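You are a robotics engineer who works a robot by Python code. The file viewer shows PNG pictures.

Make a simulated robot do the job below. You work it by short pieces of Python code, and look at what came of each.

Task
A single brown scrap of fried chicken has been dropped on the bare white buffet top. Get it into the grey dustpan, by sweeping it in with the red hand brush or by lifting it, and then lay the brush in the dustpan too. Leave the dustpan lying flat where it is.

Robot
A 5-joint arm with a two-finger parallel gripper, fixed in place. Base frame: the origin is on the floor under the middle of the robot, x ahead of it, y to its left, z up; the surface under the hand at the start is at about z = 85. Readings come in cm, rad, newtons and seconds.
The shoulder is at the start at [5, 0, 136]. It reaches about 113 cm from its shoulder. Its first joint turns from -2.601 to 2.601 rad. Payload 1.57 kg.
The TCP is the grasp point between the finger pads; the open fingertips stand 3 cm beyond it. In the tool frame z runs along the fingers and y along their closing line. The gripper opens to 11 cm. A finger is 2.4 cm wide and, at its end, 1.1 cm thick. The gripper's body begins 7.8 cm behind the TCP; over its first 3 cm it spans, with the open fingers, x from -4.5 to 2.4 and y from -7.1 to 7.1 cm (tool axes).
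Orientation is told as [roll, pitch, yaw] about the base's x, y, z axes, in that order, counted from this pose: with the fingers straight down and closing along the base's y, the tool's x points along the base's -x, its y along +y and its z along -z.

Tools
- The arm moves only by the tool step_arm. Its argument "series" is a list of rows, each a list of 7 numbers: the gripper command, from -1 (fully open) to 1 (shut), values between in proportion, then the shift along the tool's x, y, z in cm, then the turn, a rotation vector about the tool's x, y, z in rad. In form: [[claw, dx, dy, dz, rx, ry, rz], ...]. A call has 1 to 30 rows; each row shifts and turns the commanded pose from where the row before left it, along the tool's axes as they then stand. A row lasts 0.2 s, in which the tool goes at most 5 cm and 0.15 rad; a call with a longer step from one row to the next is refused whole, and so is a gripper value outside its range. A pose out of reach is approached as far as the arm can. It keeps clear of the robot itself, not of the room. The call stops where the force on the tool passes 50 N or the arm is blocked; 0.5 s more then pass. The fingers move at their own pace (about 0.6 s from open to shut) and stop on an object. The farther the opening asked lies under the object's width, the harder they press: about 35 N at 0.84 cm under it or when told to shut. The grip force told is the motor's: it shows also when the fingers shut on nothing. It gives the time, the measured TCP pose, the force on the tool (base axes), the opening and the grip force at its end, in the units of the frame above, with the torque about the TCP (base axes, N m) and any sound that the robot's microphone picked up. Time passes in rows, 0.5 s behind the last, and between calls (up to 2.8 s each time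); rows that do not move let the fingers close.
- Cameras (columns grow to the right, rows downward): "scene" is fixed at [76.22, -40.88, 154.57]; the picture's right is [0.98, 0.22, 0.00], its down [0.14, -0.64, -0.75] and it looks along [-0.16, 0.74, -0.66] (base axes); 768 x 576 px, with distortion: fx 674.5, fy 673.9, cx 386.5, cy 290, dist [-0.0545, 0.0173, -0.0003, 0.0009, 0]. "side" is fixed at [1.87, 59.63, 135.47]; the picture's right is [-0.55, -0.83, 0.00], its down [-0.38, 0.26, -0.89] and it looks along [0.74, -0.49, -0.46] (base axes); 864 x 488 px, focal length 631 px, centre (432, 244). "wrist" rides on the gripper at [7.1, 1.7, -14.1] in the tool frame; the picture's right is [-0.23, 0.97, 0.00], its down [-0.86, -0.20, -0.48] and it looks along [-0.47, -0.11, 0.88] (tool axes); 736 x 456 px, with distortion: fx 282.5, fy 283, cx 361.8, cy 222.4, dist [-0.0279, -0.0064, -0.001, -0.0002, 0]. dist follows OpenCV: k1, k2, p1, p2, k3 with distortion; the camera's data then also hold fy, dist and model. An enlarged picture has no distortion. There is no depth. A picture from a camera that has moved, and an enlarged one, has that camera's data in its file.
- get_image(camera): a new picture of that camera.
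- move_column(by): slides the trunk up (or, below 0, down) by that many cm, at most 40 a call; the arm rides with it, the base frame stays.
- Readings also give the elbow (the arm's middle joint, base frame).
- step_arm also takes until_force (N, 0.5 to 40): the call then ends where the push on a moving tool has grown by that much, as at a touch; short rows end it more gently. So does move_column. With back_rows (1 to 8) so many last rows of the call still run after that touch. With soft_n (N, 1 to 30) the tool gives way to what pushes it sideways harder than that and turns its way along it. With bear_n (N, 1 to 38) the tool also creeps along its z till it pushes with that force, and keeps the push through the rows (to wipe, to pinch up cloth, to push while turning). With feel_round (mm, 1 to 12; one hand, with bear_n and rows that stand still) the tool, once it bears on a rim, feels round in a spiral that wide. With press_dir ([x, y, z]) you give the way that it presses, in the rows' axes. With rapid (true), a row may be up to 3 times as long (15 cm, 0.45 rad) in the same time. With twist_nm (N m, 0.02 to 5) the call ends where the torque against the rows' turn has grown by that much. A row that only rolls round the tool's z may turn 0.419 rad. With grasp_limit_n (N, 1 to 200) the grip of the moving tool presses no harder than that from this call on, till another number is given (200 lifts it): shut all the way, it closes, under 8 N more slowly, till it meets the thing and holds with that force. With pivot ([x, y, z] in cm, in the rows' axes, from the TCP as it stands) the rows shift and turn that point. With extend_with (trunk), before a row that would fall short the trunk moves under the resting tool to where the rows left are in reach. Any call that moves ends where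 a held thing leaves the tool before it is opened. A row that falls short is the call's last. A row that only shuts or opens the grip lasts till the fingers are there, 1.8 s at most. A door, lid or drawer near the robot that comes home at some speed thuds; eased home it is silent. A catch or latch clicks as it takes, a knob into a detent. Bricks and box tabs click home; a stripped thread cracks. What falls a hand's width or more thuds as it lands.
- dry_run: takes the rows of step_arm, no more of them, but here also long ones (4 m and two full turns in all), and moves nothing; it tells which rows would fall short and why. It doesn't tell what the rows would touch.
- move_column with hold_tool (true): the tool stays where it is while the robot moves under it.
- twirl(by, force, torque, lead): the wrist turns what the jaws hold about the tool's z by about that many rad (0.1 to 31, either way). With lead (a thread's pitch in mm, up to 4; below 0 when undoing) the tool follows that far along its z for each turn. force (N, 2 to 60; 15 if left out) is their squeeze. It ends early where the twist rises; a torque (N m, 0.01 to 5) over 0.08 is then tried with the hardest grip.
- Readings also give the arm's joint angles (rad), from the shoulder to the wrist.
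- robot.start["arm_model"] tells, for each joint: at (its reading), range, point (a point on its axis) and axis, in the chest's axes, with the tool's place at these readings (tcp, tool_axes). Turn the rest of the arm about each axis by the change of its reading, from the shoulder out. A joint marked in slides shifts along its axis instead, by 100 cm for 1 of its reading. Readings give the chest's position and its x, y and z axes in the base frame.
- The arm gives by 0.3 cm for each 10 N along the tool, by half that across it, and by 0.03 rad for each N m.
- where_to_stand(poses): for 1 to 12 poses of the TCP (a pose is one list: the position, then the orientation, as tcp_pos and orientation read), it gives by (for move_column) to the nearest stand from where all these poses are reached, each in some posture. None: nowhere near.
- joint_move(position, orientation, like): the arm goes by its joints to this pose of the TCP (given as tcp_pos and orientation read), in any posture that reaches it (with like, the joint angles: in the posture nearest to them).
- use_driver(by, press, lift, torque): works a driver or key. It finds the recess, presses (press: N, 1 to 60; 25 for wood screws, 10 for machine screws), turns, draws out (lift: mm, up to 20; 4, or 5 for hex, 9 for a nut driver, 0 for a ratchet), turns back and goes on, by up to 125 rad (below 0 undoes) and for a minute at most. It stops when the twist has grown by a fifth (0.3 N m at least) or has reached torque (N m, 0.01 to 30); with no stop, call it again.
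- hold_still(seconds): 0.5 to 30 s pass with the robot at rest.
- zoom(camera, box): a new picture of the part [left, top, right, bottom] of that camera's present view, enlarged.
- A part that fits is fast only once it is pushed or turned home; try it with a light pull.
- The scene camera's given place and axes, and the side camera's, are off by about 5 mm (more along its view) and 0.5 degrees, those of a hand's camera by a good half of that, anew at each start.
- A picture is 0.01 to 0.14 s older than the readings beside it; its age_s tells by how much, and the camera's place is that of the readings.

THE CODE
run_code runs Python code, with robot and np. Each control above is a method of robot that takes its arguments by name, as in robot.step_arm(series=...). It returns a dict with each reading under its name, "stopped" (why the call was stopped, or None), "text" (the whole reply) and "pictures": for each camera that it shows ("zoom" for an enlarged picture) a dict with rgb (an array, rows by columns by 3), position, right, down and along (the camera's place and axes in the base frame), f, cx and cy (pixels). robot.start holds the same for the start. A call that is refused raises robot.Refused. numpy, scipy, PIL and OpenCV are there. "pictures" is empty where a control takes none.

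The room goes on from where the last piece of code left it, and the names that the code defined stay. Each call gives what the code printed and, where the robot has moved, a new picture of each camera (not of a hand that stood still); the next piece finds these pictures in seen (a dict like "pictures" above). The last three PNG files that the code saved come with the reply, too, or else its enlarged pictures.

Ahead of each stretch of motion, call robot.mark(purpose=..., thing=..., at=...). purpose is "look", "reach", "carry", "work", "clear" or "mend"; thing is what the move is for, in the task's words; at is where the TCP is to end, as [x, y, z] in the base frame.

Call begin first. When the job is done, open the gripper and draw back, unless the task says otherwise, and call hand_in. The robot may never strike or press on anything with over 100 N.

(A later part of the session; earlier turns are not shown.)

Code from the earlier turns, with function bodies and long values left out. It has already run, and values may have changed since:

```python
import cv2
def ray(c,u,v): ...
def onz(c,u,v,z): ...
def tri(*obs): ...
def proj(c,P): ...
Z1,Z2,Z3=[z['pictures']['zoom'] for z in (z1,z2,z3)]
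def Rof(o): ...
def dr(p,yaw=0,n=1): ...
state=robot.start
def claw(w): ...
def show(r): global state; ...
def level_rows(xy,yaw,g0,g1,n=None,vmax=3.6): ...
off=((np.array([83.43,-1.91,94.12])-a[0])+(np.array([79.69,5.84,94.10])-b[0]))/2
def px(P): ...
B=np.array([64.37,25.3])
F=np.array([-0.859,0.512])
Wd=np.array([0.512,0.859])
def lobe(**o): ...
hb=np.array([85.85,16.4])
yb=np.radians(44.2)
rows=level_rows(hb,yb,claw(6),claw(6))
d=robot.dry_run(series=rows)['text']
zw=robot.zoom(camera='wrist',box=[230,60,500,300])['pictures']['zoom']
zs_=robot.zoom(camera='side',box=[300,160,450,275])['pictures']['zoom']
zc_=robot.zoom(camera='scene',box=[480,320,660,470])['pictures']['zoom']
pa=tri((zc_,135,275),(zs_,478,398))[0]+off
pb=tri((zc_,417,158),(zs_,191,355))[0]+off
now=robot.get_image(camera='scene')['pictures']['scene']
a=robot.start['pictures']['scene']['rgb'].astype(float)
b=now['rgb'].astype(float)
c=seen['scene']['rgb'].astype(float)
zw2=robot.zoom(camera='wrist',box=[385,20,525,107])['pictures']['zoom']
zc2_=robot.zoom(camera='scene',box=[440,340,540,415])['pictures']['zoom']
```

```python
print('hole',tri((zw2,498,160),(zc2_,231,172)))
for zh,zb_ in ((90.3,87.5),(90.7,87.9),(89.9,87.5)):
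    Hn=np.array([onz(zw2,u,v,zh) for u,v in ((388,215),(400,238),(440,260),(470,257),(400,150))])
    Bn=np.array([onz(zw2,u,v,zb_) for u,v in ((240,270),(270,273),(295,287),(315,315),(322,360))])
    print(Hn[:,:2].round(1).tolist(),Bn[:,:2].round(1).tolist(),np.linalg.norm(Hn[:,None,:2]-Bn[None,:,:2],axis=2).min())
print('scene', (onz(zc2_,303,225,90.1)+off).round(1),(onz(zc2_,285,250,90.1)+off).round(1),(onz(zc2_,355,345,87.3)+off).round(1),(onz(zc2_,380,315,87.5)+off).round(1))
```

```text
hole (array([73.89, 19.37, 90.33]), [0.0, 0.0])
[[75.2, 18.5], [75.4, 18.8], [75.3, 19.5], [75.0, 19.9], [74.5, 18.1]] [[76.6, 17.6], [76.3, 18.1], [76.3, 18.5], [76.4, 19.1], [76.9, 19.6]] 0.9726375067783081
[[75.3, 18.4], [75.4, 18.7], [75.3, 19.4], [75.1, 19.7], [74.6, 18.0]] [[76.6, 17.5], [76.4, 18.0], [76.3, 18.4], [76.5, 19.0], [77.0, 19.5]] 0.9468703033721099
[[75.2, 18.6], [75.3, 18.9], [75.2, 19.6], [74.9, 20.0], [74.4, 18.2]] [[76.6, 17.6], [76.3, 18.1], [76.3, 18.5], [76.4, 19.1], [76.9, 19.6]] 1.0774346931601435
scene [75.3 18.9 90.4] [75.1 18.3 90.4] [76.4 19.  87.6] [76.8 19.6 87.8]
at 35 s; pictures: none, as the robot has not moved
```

```python
p=np.array(state['tcp_pos']);R=Rof(state['orientation'])
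for s,a,b in ((1,(375,167),(313,100)),(-1,(437,97),(476,247))):
    print(p+R@np.array([0,s*3.55,3])-tri((zs_,*a),(zc_,*b))[0])
hb=np.array([83.65,21.25]);yb=np.radians(39)
robot.mark(purpose='reach',thing='red hand brush',at=[83.65,21.25,93.2])
show(robot.step_arm(series=level_rows(hb,yb,claw(6),claw(6),n=5)))
zw=robot.zoom(camera='wrist',box=[230,60,500,300])['pictures']['zoom']
p=np.array(state['tcp_pos']);R=Rof(state['orientation'])
print(proj(zw,[p+R@np.array([k,0,p[2]-92.6]) for k in (4,0,-4)]))
```

```text
[-0.12930121  0.43805151  0.30431951]
[-0.09184885  0.60571328  0.26592049]
{'t': 36.5, 'stopped': None, 'tcp_pos': [83.76, 21.3, 99.53], 'orientation': [0.0, 0.011, 0.678], 'force': [0.2, -0.8, 1.8], 'grip_width': 6.01, 'gripper_force': 0.2}
[[338.09036666 125.26831187]
 [361.86879371 222.59436032]
 [381.92799414 304.69746618]]
at 36 s; pictures: scene, wrist, side, 078_zoom.png
```

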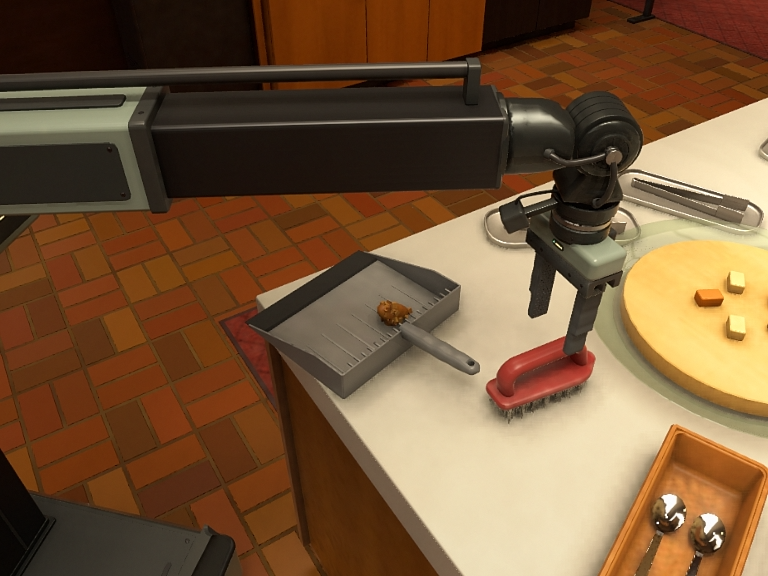

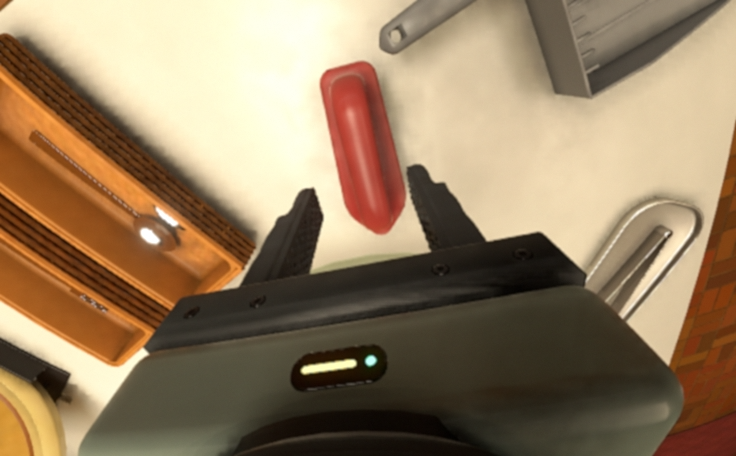

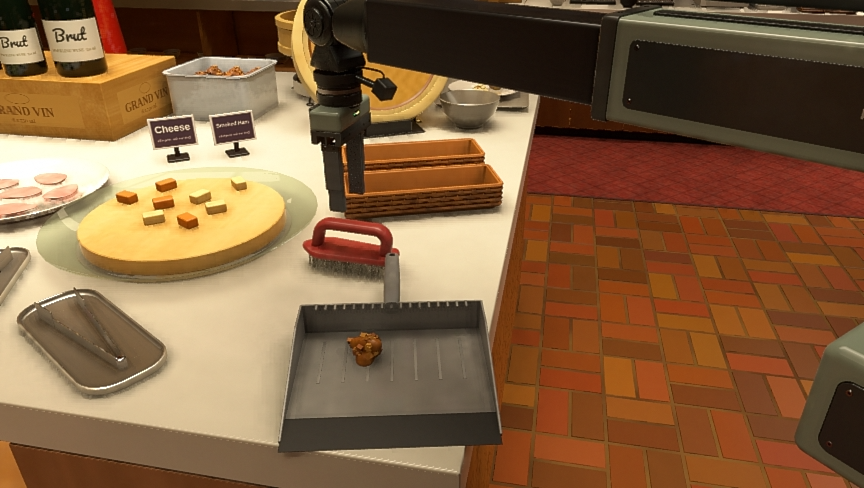

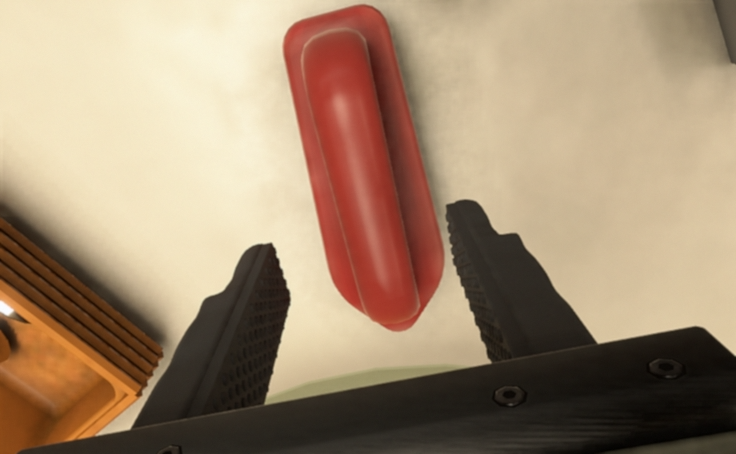

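```python
show(robot.move_column(by=93.0-state['tcp_pos'][2]))
if not state['stopped']:
    show(robot.step_arm(series=[[1,0,0,0,0,0,0]]*2,grasp_limit_n=30))
zg=robot.zoom(camera='scene',box=[440,300,640,450])['pictures']['zoom']
zg2=robot.zoom(camera='side',box=[290,190,440,290])['pictures']['zoom']
```

```text
{'t': 37.8, 'stopped': None, 'tcp_pos': [83.7, 21.22, 92.94], 'orientation': [0.002, 0.011, 0.678], 'force': [-0.3, 0.2, -0.3], 'grip_width': 6.01, 'gripper_force': 0.1}
{'t': 39.5, 'stopped': None, 'tcp_pos': [83.62, 21.33, 93.05], 'orientation': [0.0, 0.011, 0.678], 'force': [0.1, 0.2, 0.4], 'grip_width': 2.51, 'gripper_force': 27.7}
at 39 s; pictures: scene, wrist, side, 082_zoom.png, 083_zoom.png
```

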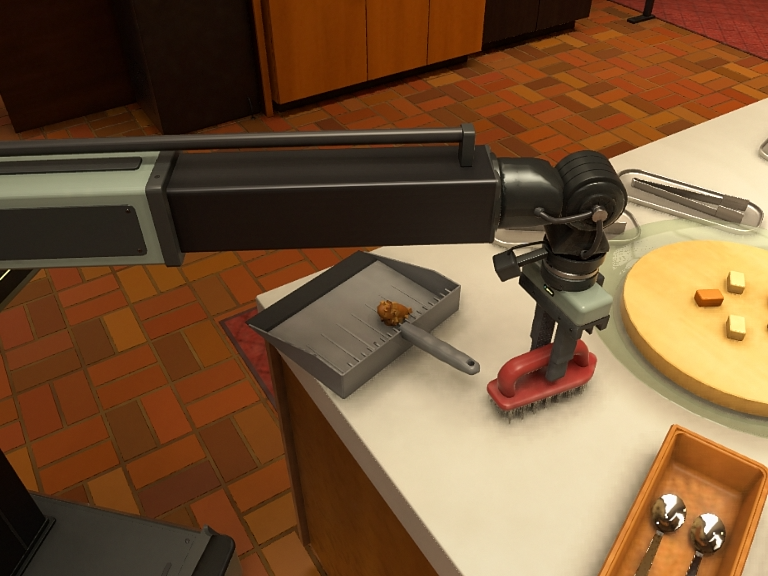

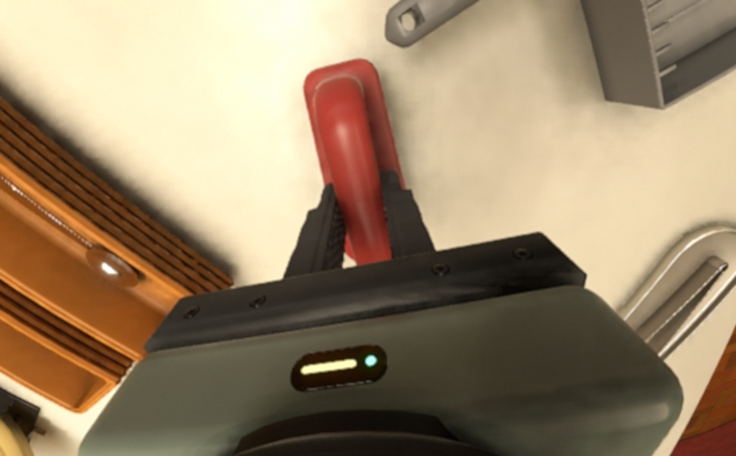

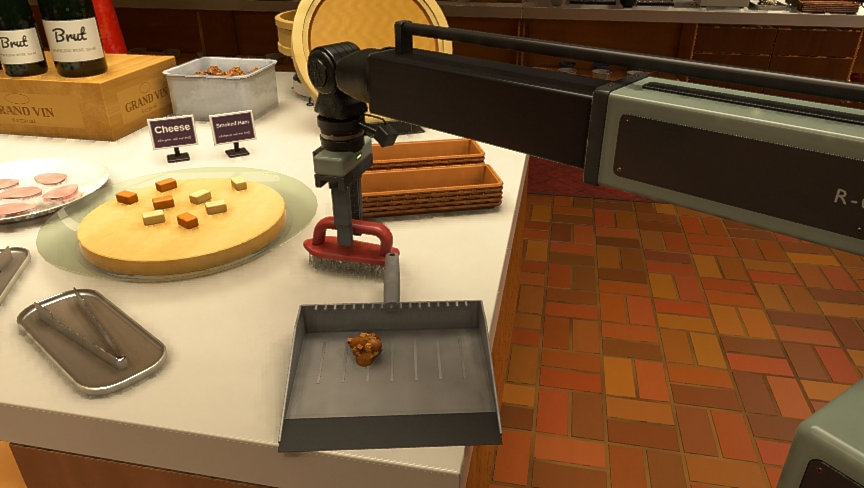

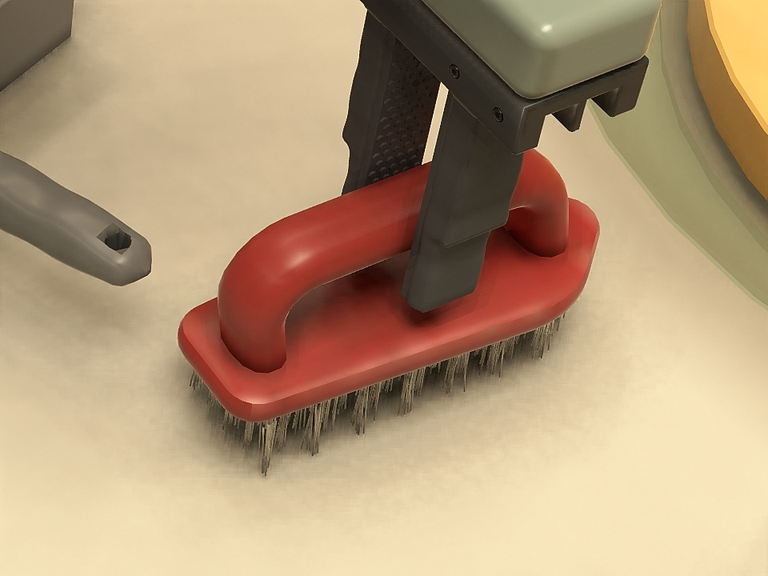

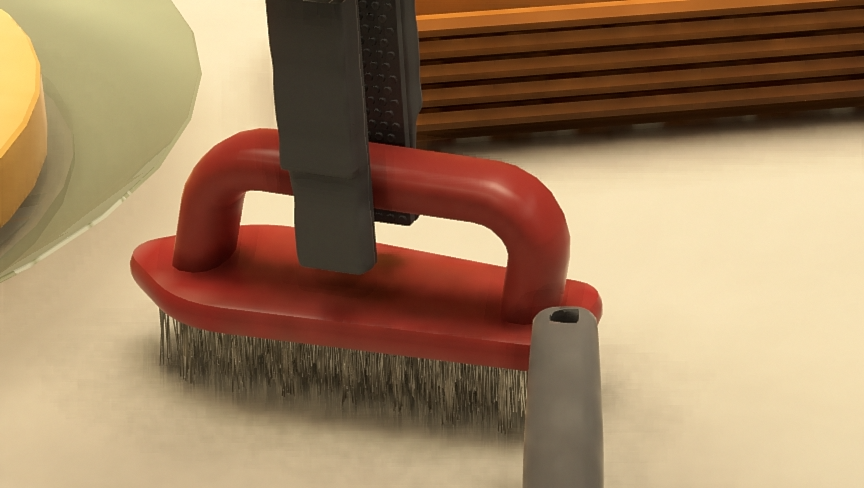

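```python
pl=B+11.7*F+0.8*Wd
robot.mark(purpose='carry',thing='red hand brush',at=[float(pl[0]),float(pl[1]),93.3])
show(robot.move_column(by=9.0))
if not state['stopped'] and state['grip_width']>2.2:
    rows=level_rows(pl,np.radians(59.2),1,1,vmax=3.2)
    d=robot.dry_run(series=rows)['text'];print(len(rows),d)
    if 'every row' in d: show(robot.step_arm(series=rows))
```

```text
{'t': 41.0, 'stopped': None, 'tcp_pos': [83.77, 21.32, 102.06], 'orientation': [0.002, 0.011, 0.678], 'force': [0.4, 0.9, -2.5], 'grip_width': 2.54, 'gripper_force': 27.2}
15 every row is in reach
{'t': 44.6, 'stopped': None, 'tcp_pos': [54.57, 31.77, 102.03], 'orientation': [0.005, 0.006, 1.037], 'force': [-0.3, -0.6, -2.0], 'grip_width': 2.54, 'gripper_force': 27.5}
at 45 s; pictures: scene, wrist, side
```

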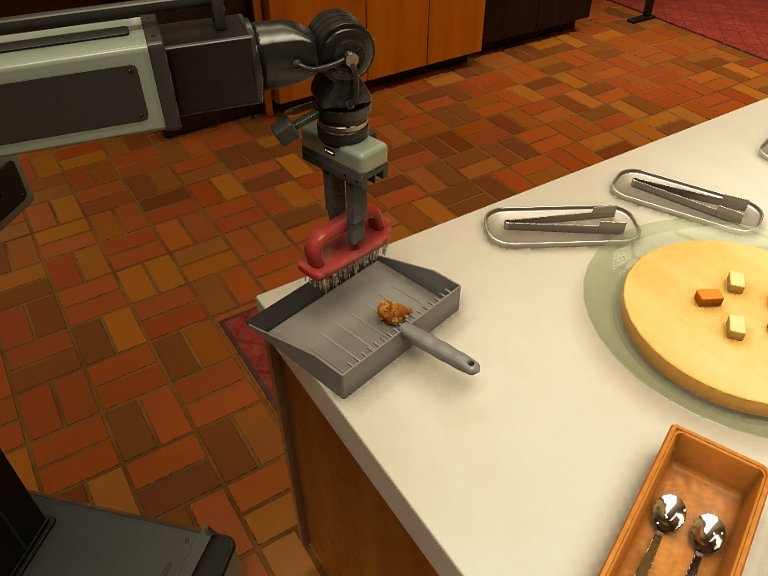

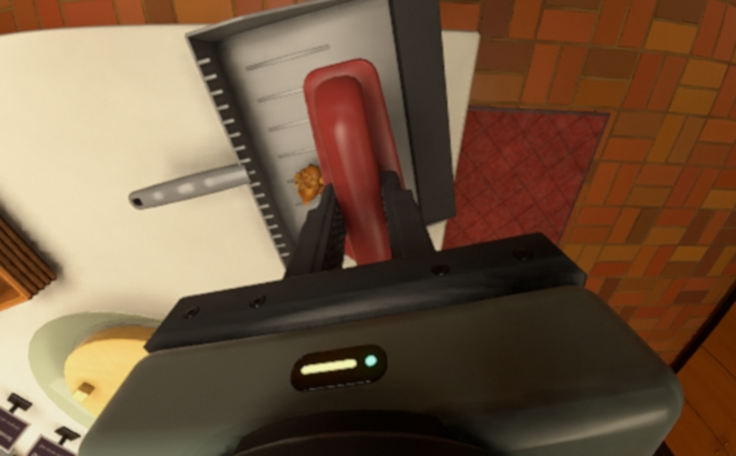

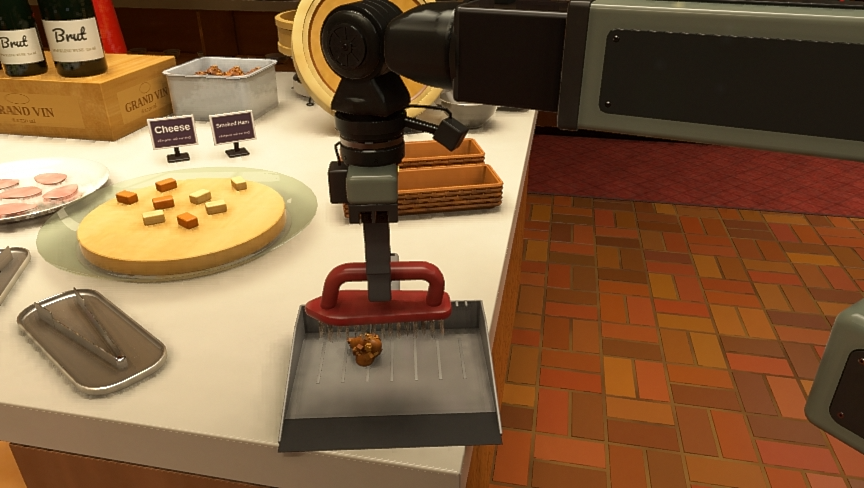

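```python
sf=onz(seen['side'],365,365,85.2)+off
print('scrap front',(sf[:2]-B)@F,'brush centre',(np.array(state['tcp_pos'][:2])-B)@F,(np.array(state['tcp_pos'][:2])-B)@Wd)
if (np.array(state['tcp_pos'][:2])-sf[:2])@F>3.3:
    show(robot.move_column(by=93.0-state['tcp_pos'][2],until_force=3))
    print(state['text'])
zg=robot.zoom(camera='scene',box=[240,230,480,410])['pictures']['zoom']
zg2=robot.zoom(camera='side',box=[260,280,520,460])['pictures']['zoom']
```

```text
scrap front 7.439753737688825 brush centre 11.730840000000004 0.5401299999999964
{'t': 50.4, 'stopped': 'the force on the tool changed by as much as was asked; the commanded pose is now the measured one', 'tcp_pos': [54.62, 31.74, 93.56], 'orientation': [0.005, 0.006, 1.037], 'force': [0.4, -0.2, -0.8], 'grip_width': 2.55, 'gripper_force': 27.9}
t: 50.4
tcp_pos: [54.62, 31.74, 93.56]
orientation: [0.005, 0.006, 1.037]
force: [0.4, -0.2, -0.8]
ft_torque: [-0.02, -0.02, -0.02]
grip_width: 2.55
gripper_force: 27.9
joint angles: [-0.569, 0.0, 0.0, 0.072, 0.002, -1.58, -0.468]
elbow: [46.33, 26.64, 117.36]
trunk travel left (down, up): [-66.8, 30.2]
chest position: [-0.01, 0.02, 117.27]
chest axes: [[1.0, 0.0, 0.0002], [0.0, 1.0, 0.0002], [-0.0002, -0.0002, 1.0]]
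stopped: the force on the tool changed by as much as was asked; the commanded pose is now the measured one
at 50 s; pictures: scene, wrist, side, 090_zoom.png, 091_zoom.png
```

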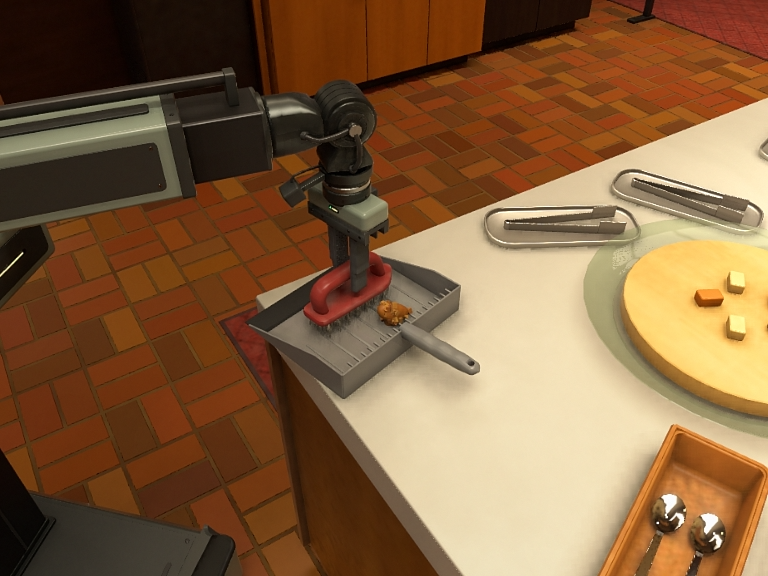

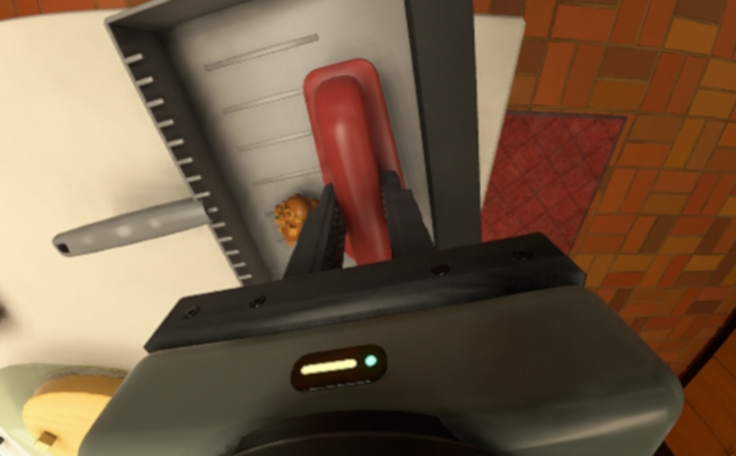

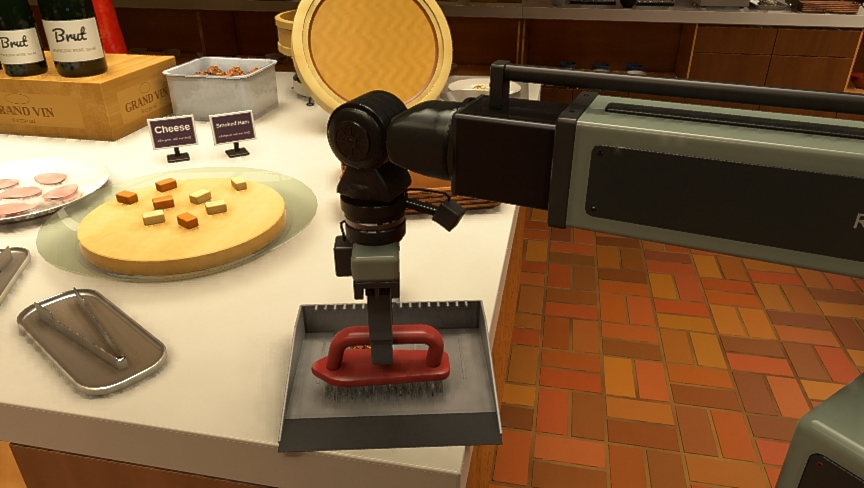

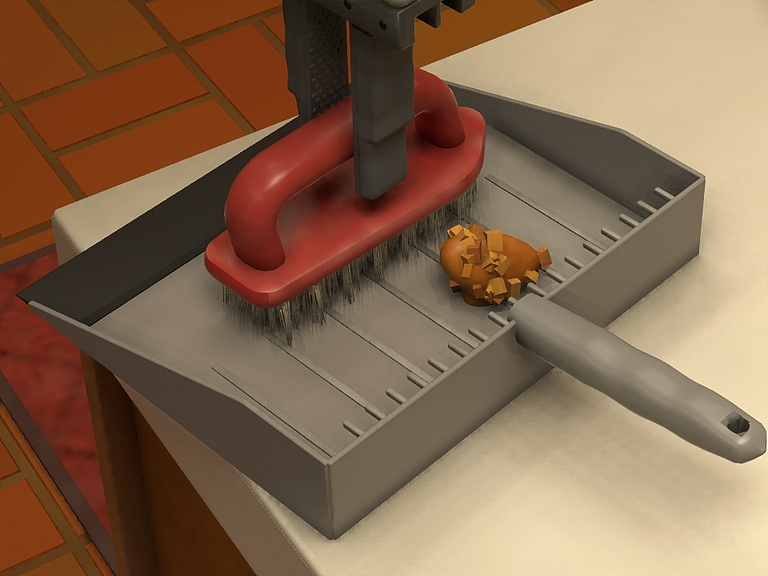

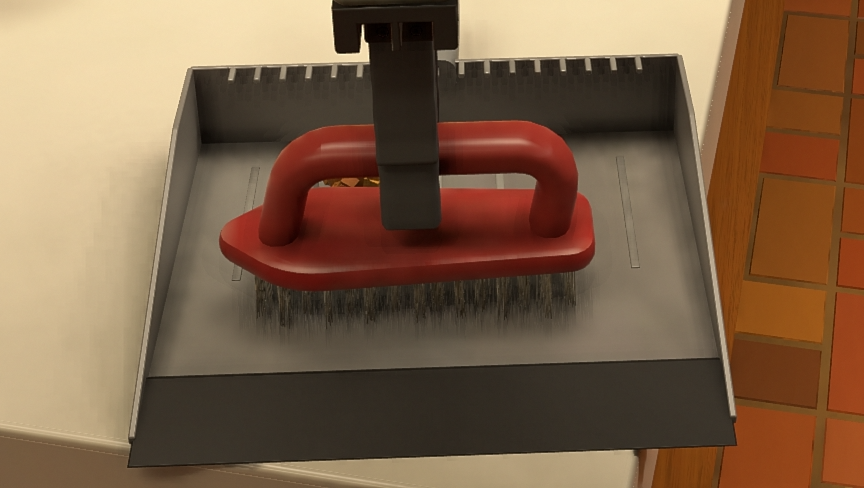

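```python
robot.mark(purpose='clear',thing='red hand brush',at=[54.6,31.7,111.0])
show(robot.step_arm(series=[[-1,0,0,0,0,0,0]]))
if not state['stopped']:
    show(robot.move_column(by=17.5))
zg=robot.zoom(camera='scene',box=[235,230,495,420])['pictures']['zoom']
zg2=robot.zoom(camera='side',box=[250,240,530,470])['pictures']['zoom']
```

```text
{'t': 51.4, 'stopped': None, 'tcp_pos': [54.62, 31.76, 93.51], 'orientation': [0.005, 0.008, 1.037], 'force': [0.2, 0.4, 0.3], 'grip_width': 11.0, 'gripper_force': 0.1}
{'t': 53.7, 'stopped': None, 'tcp_pos': [54.76, 31.95, 110.94], 'orientation': [0.005, 0.008, 1.037], 'force': [0.0, -0.5, 0.5], 'grip_width': 11.0, 'gripper_force': 0.1}
at 54 s; pictures: scene, wrist, side, 095_zoom.png, 096_zoom.png
```

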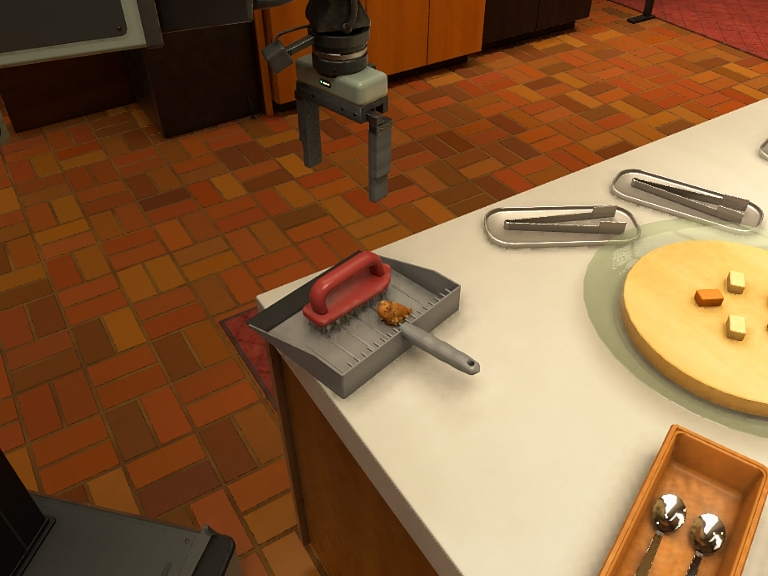

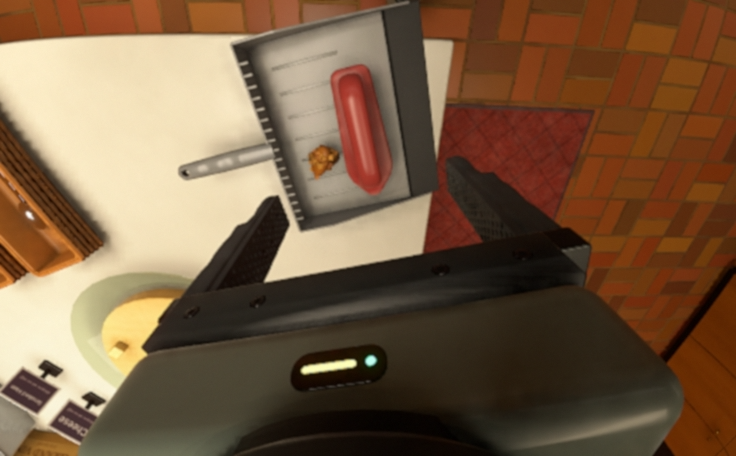

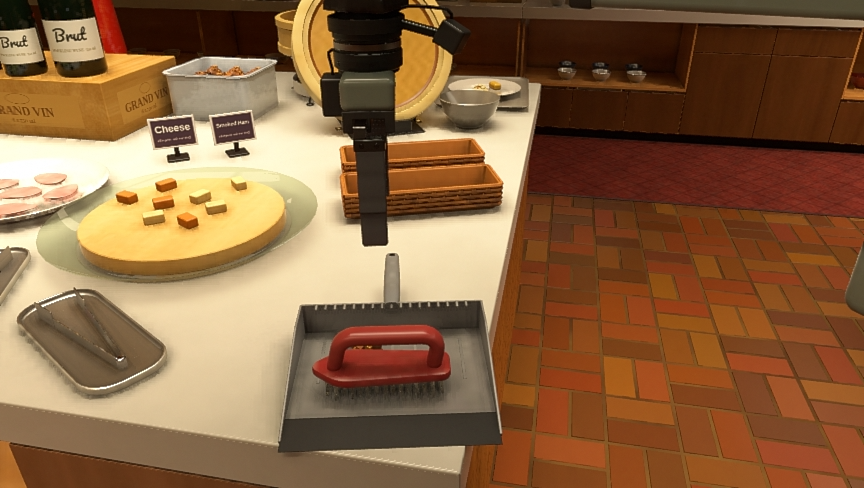

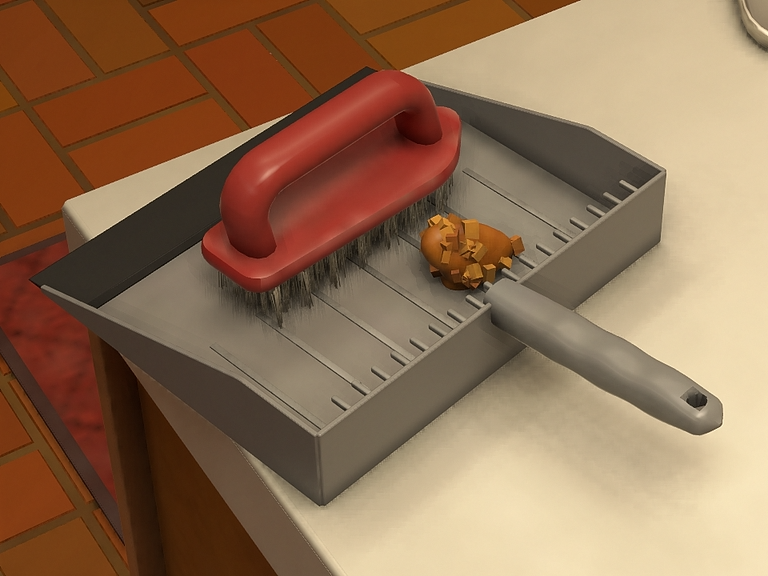

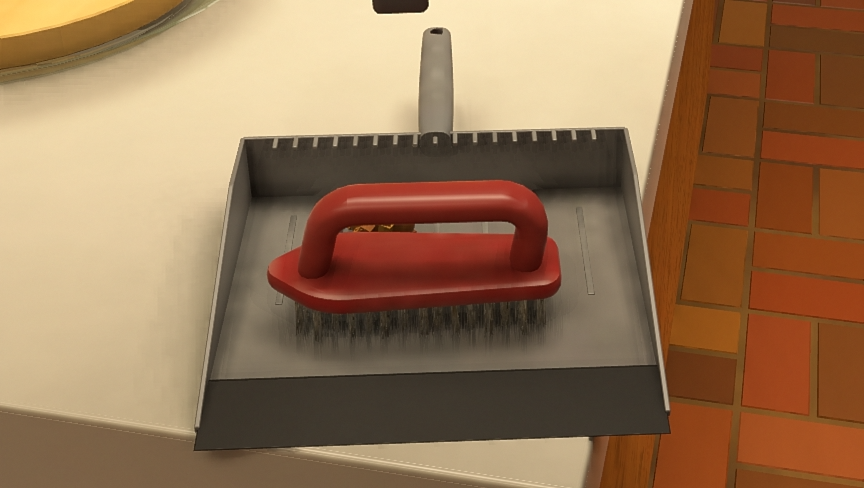

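Request:
hand_in()

```text
Handed in.
```

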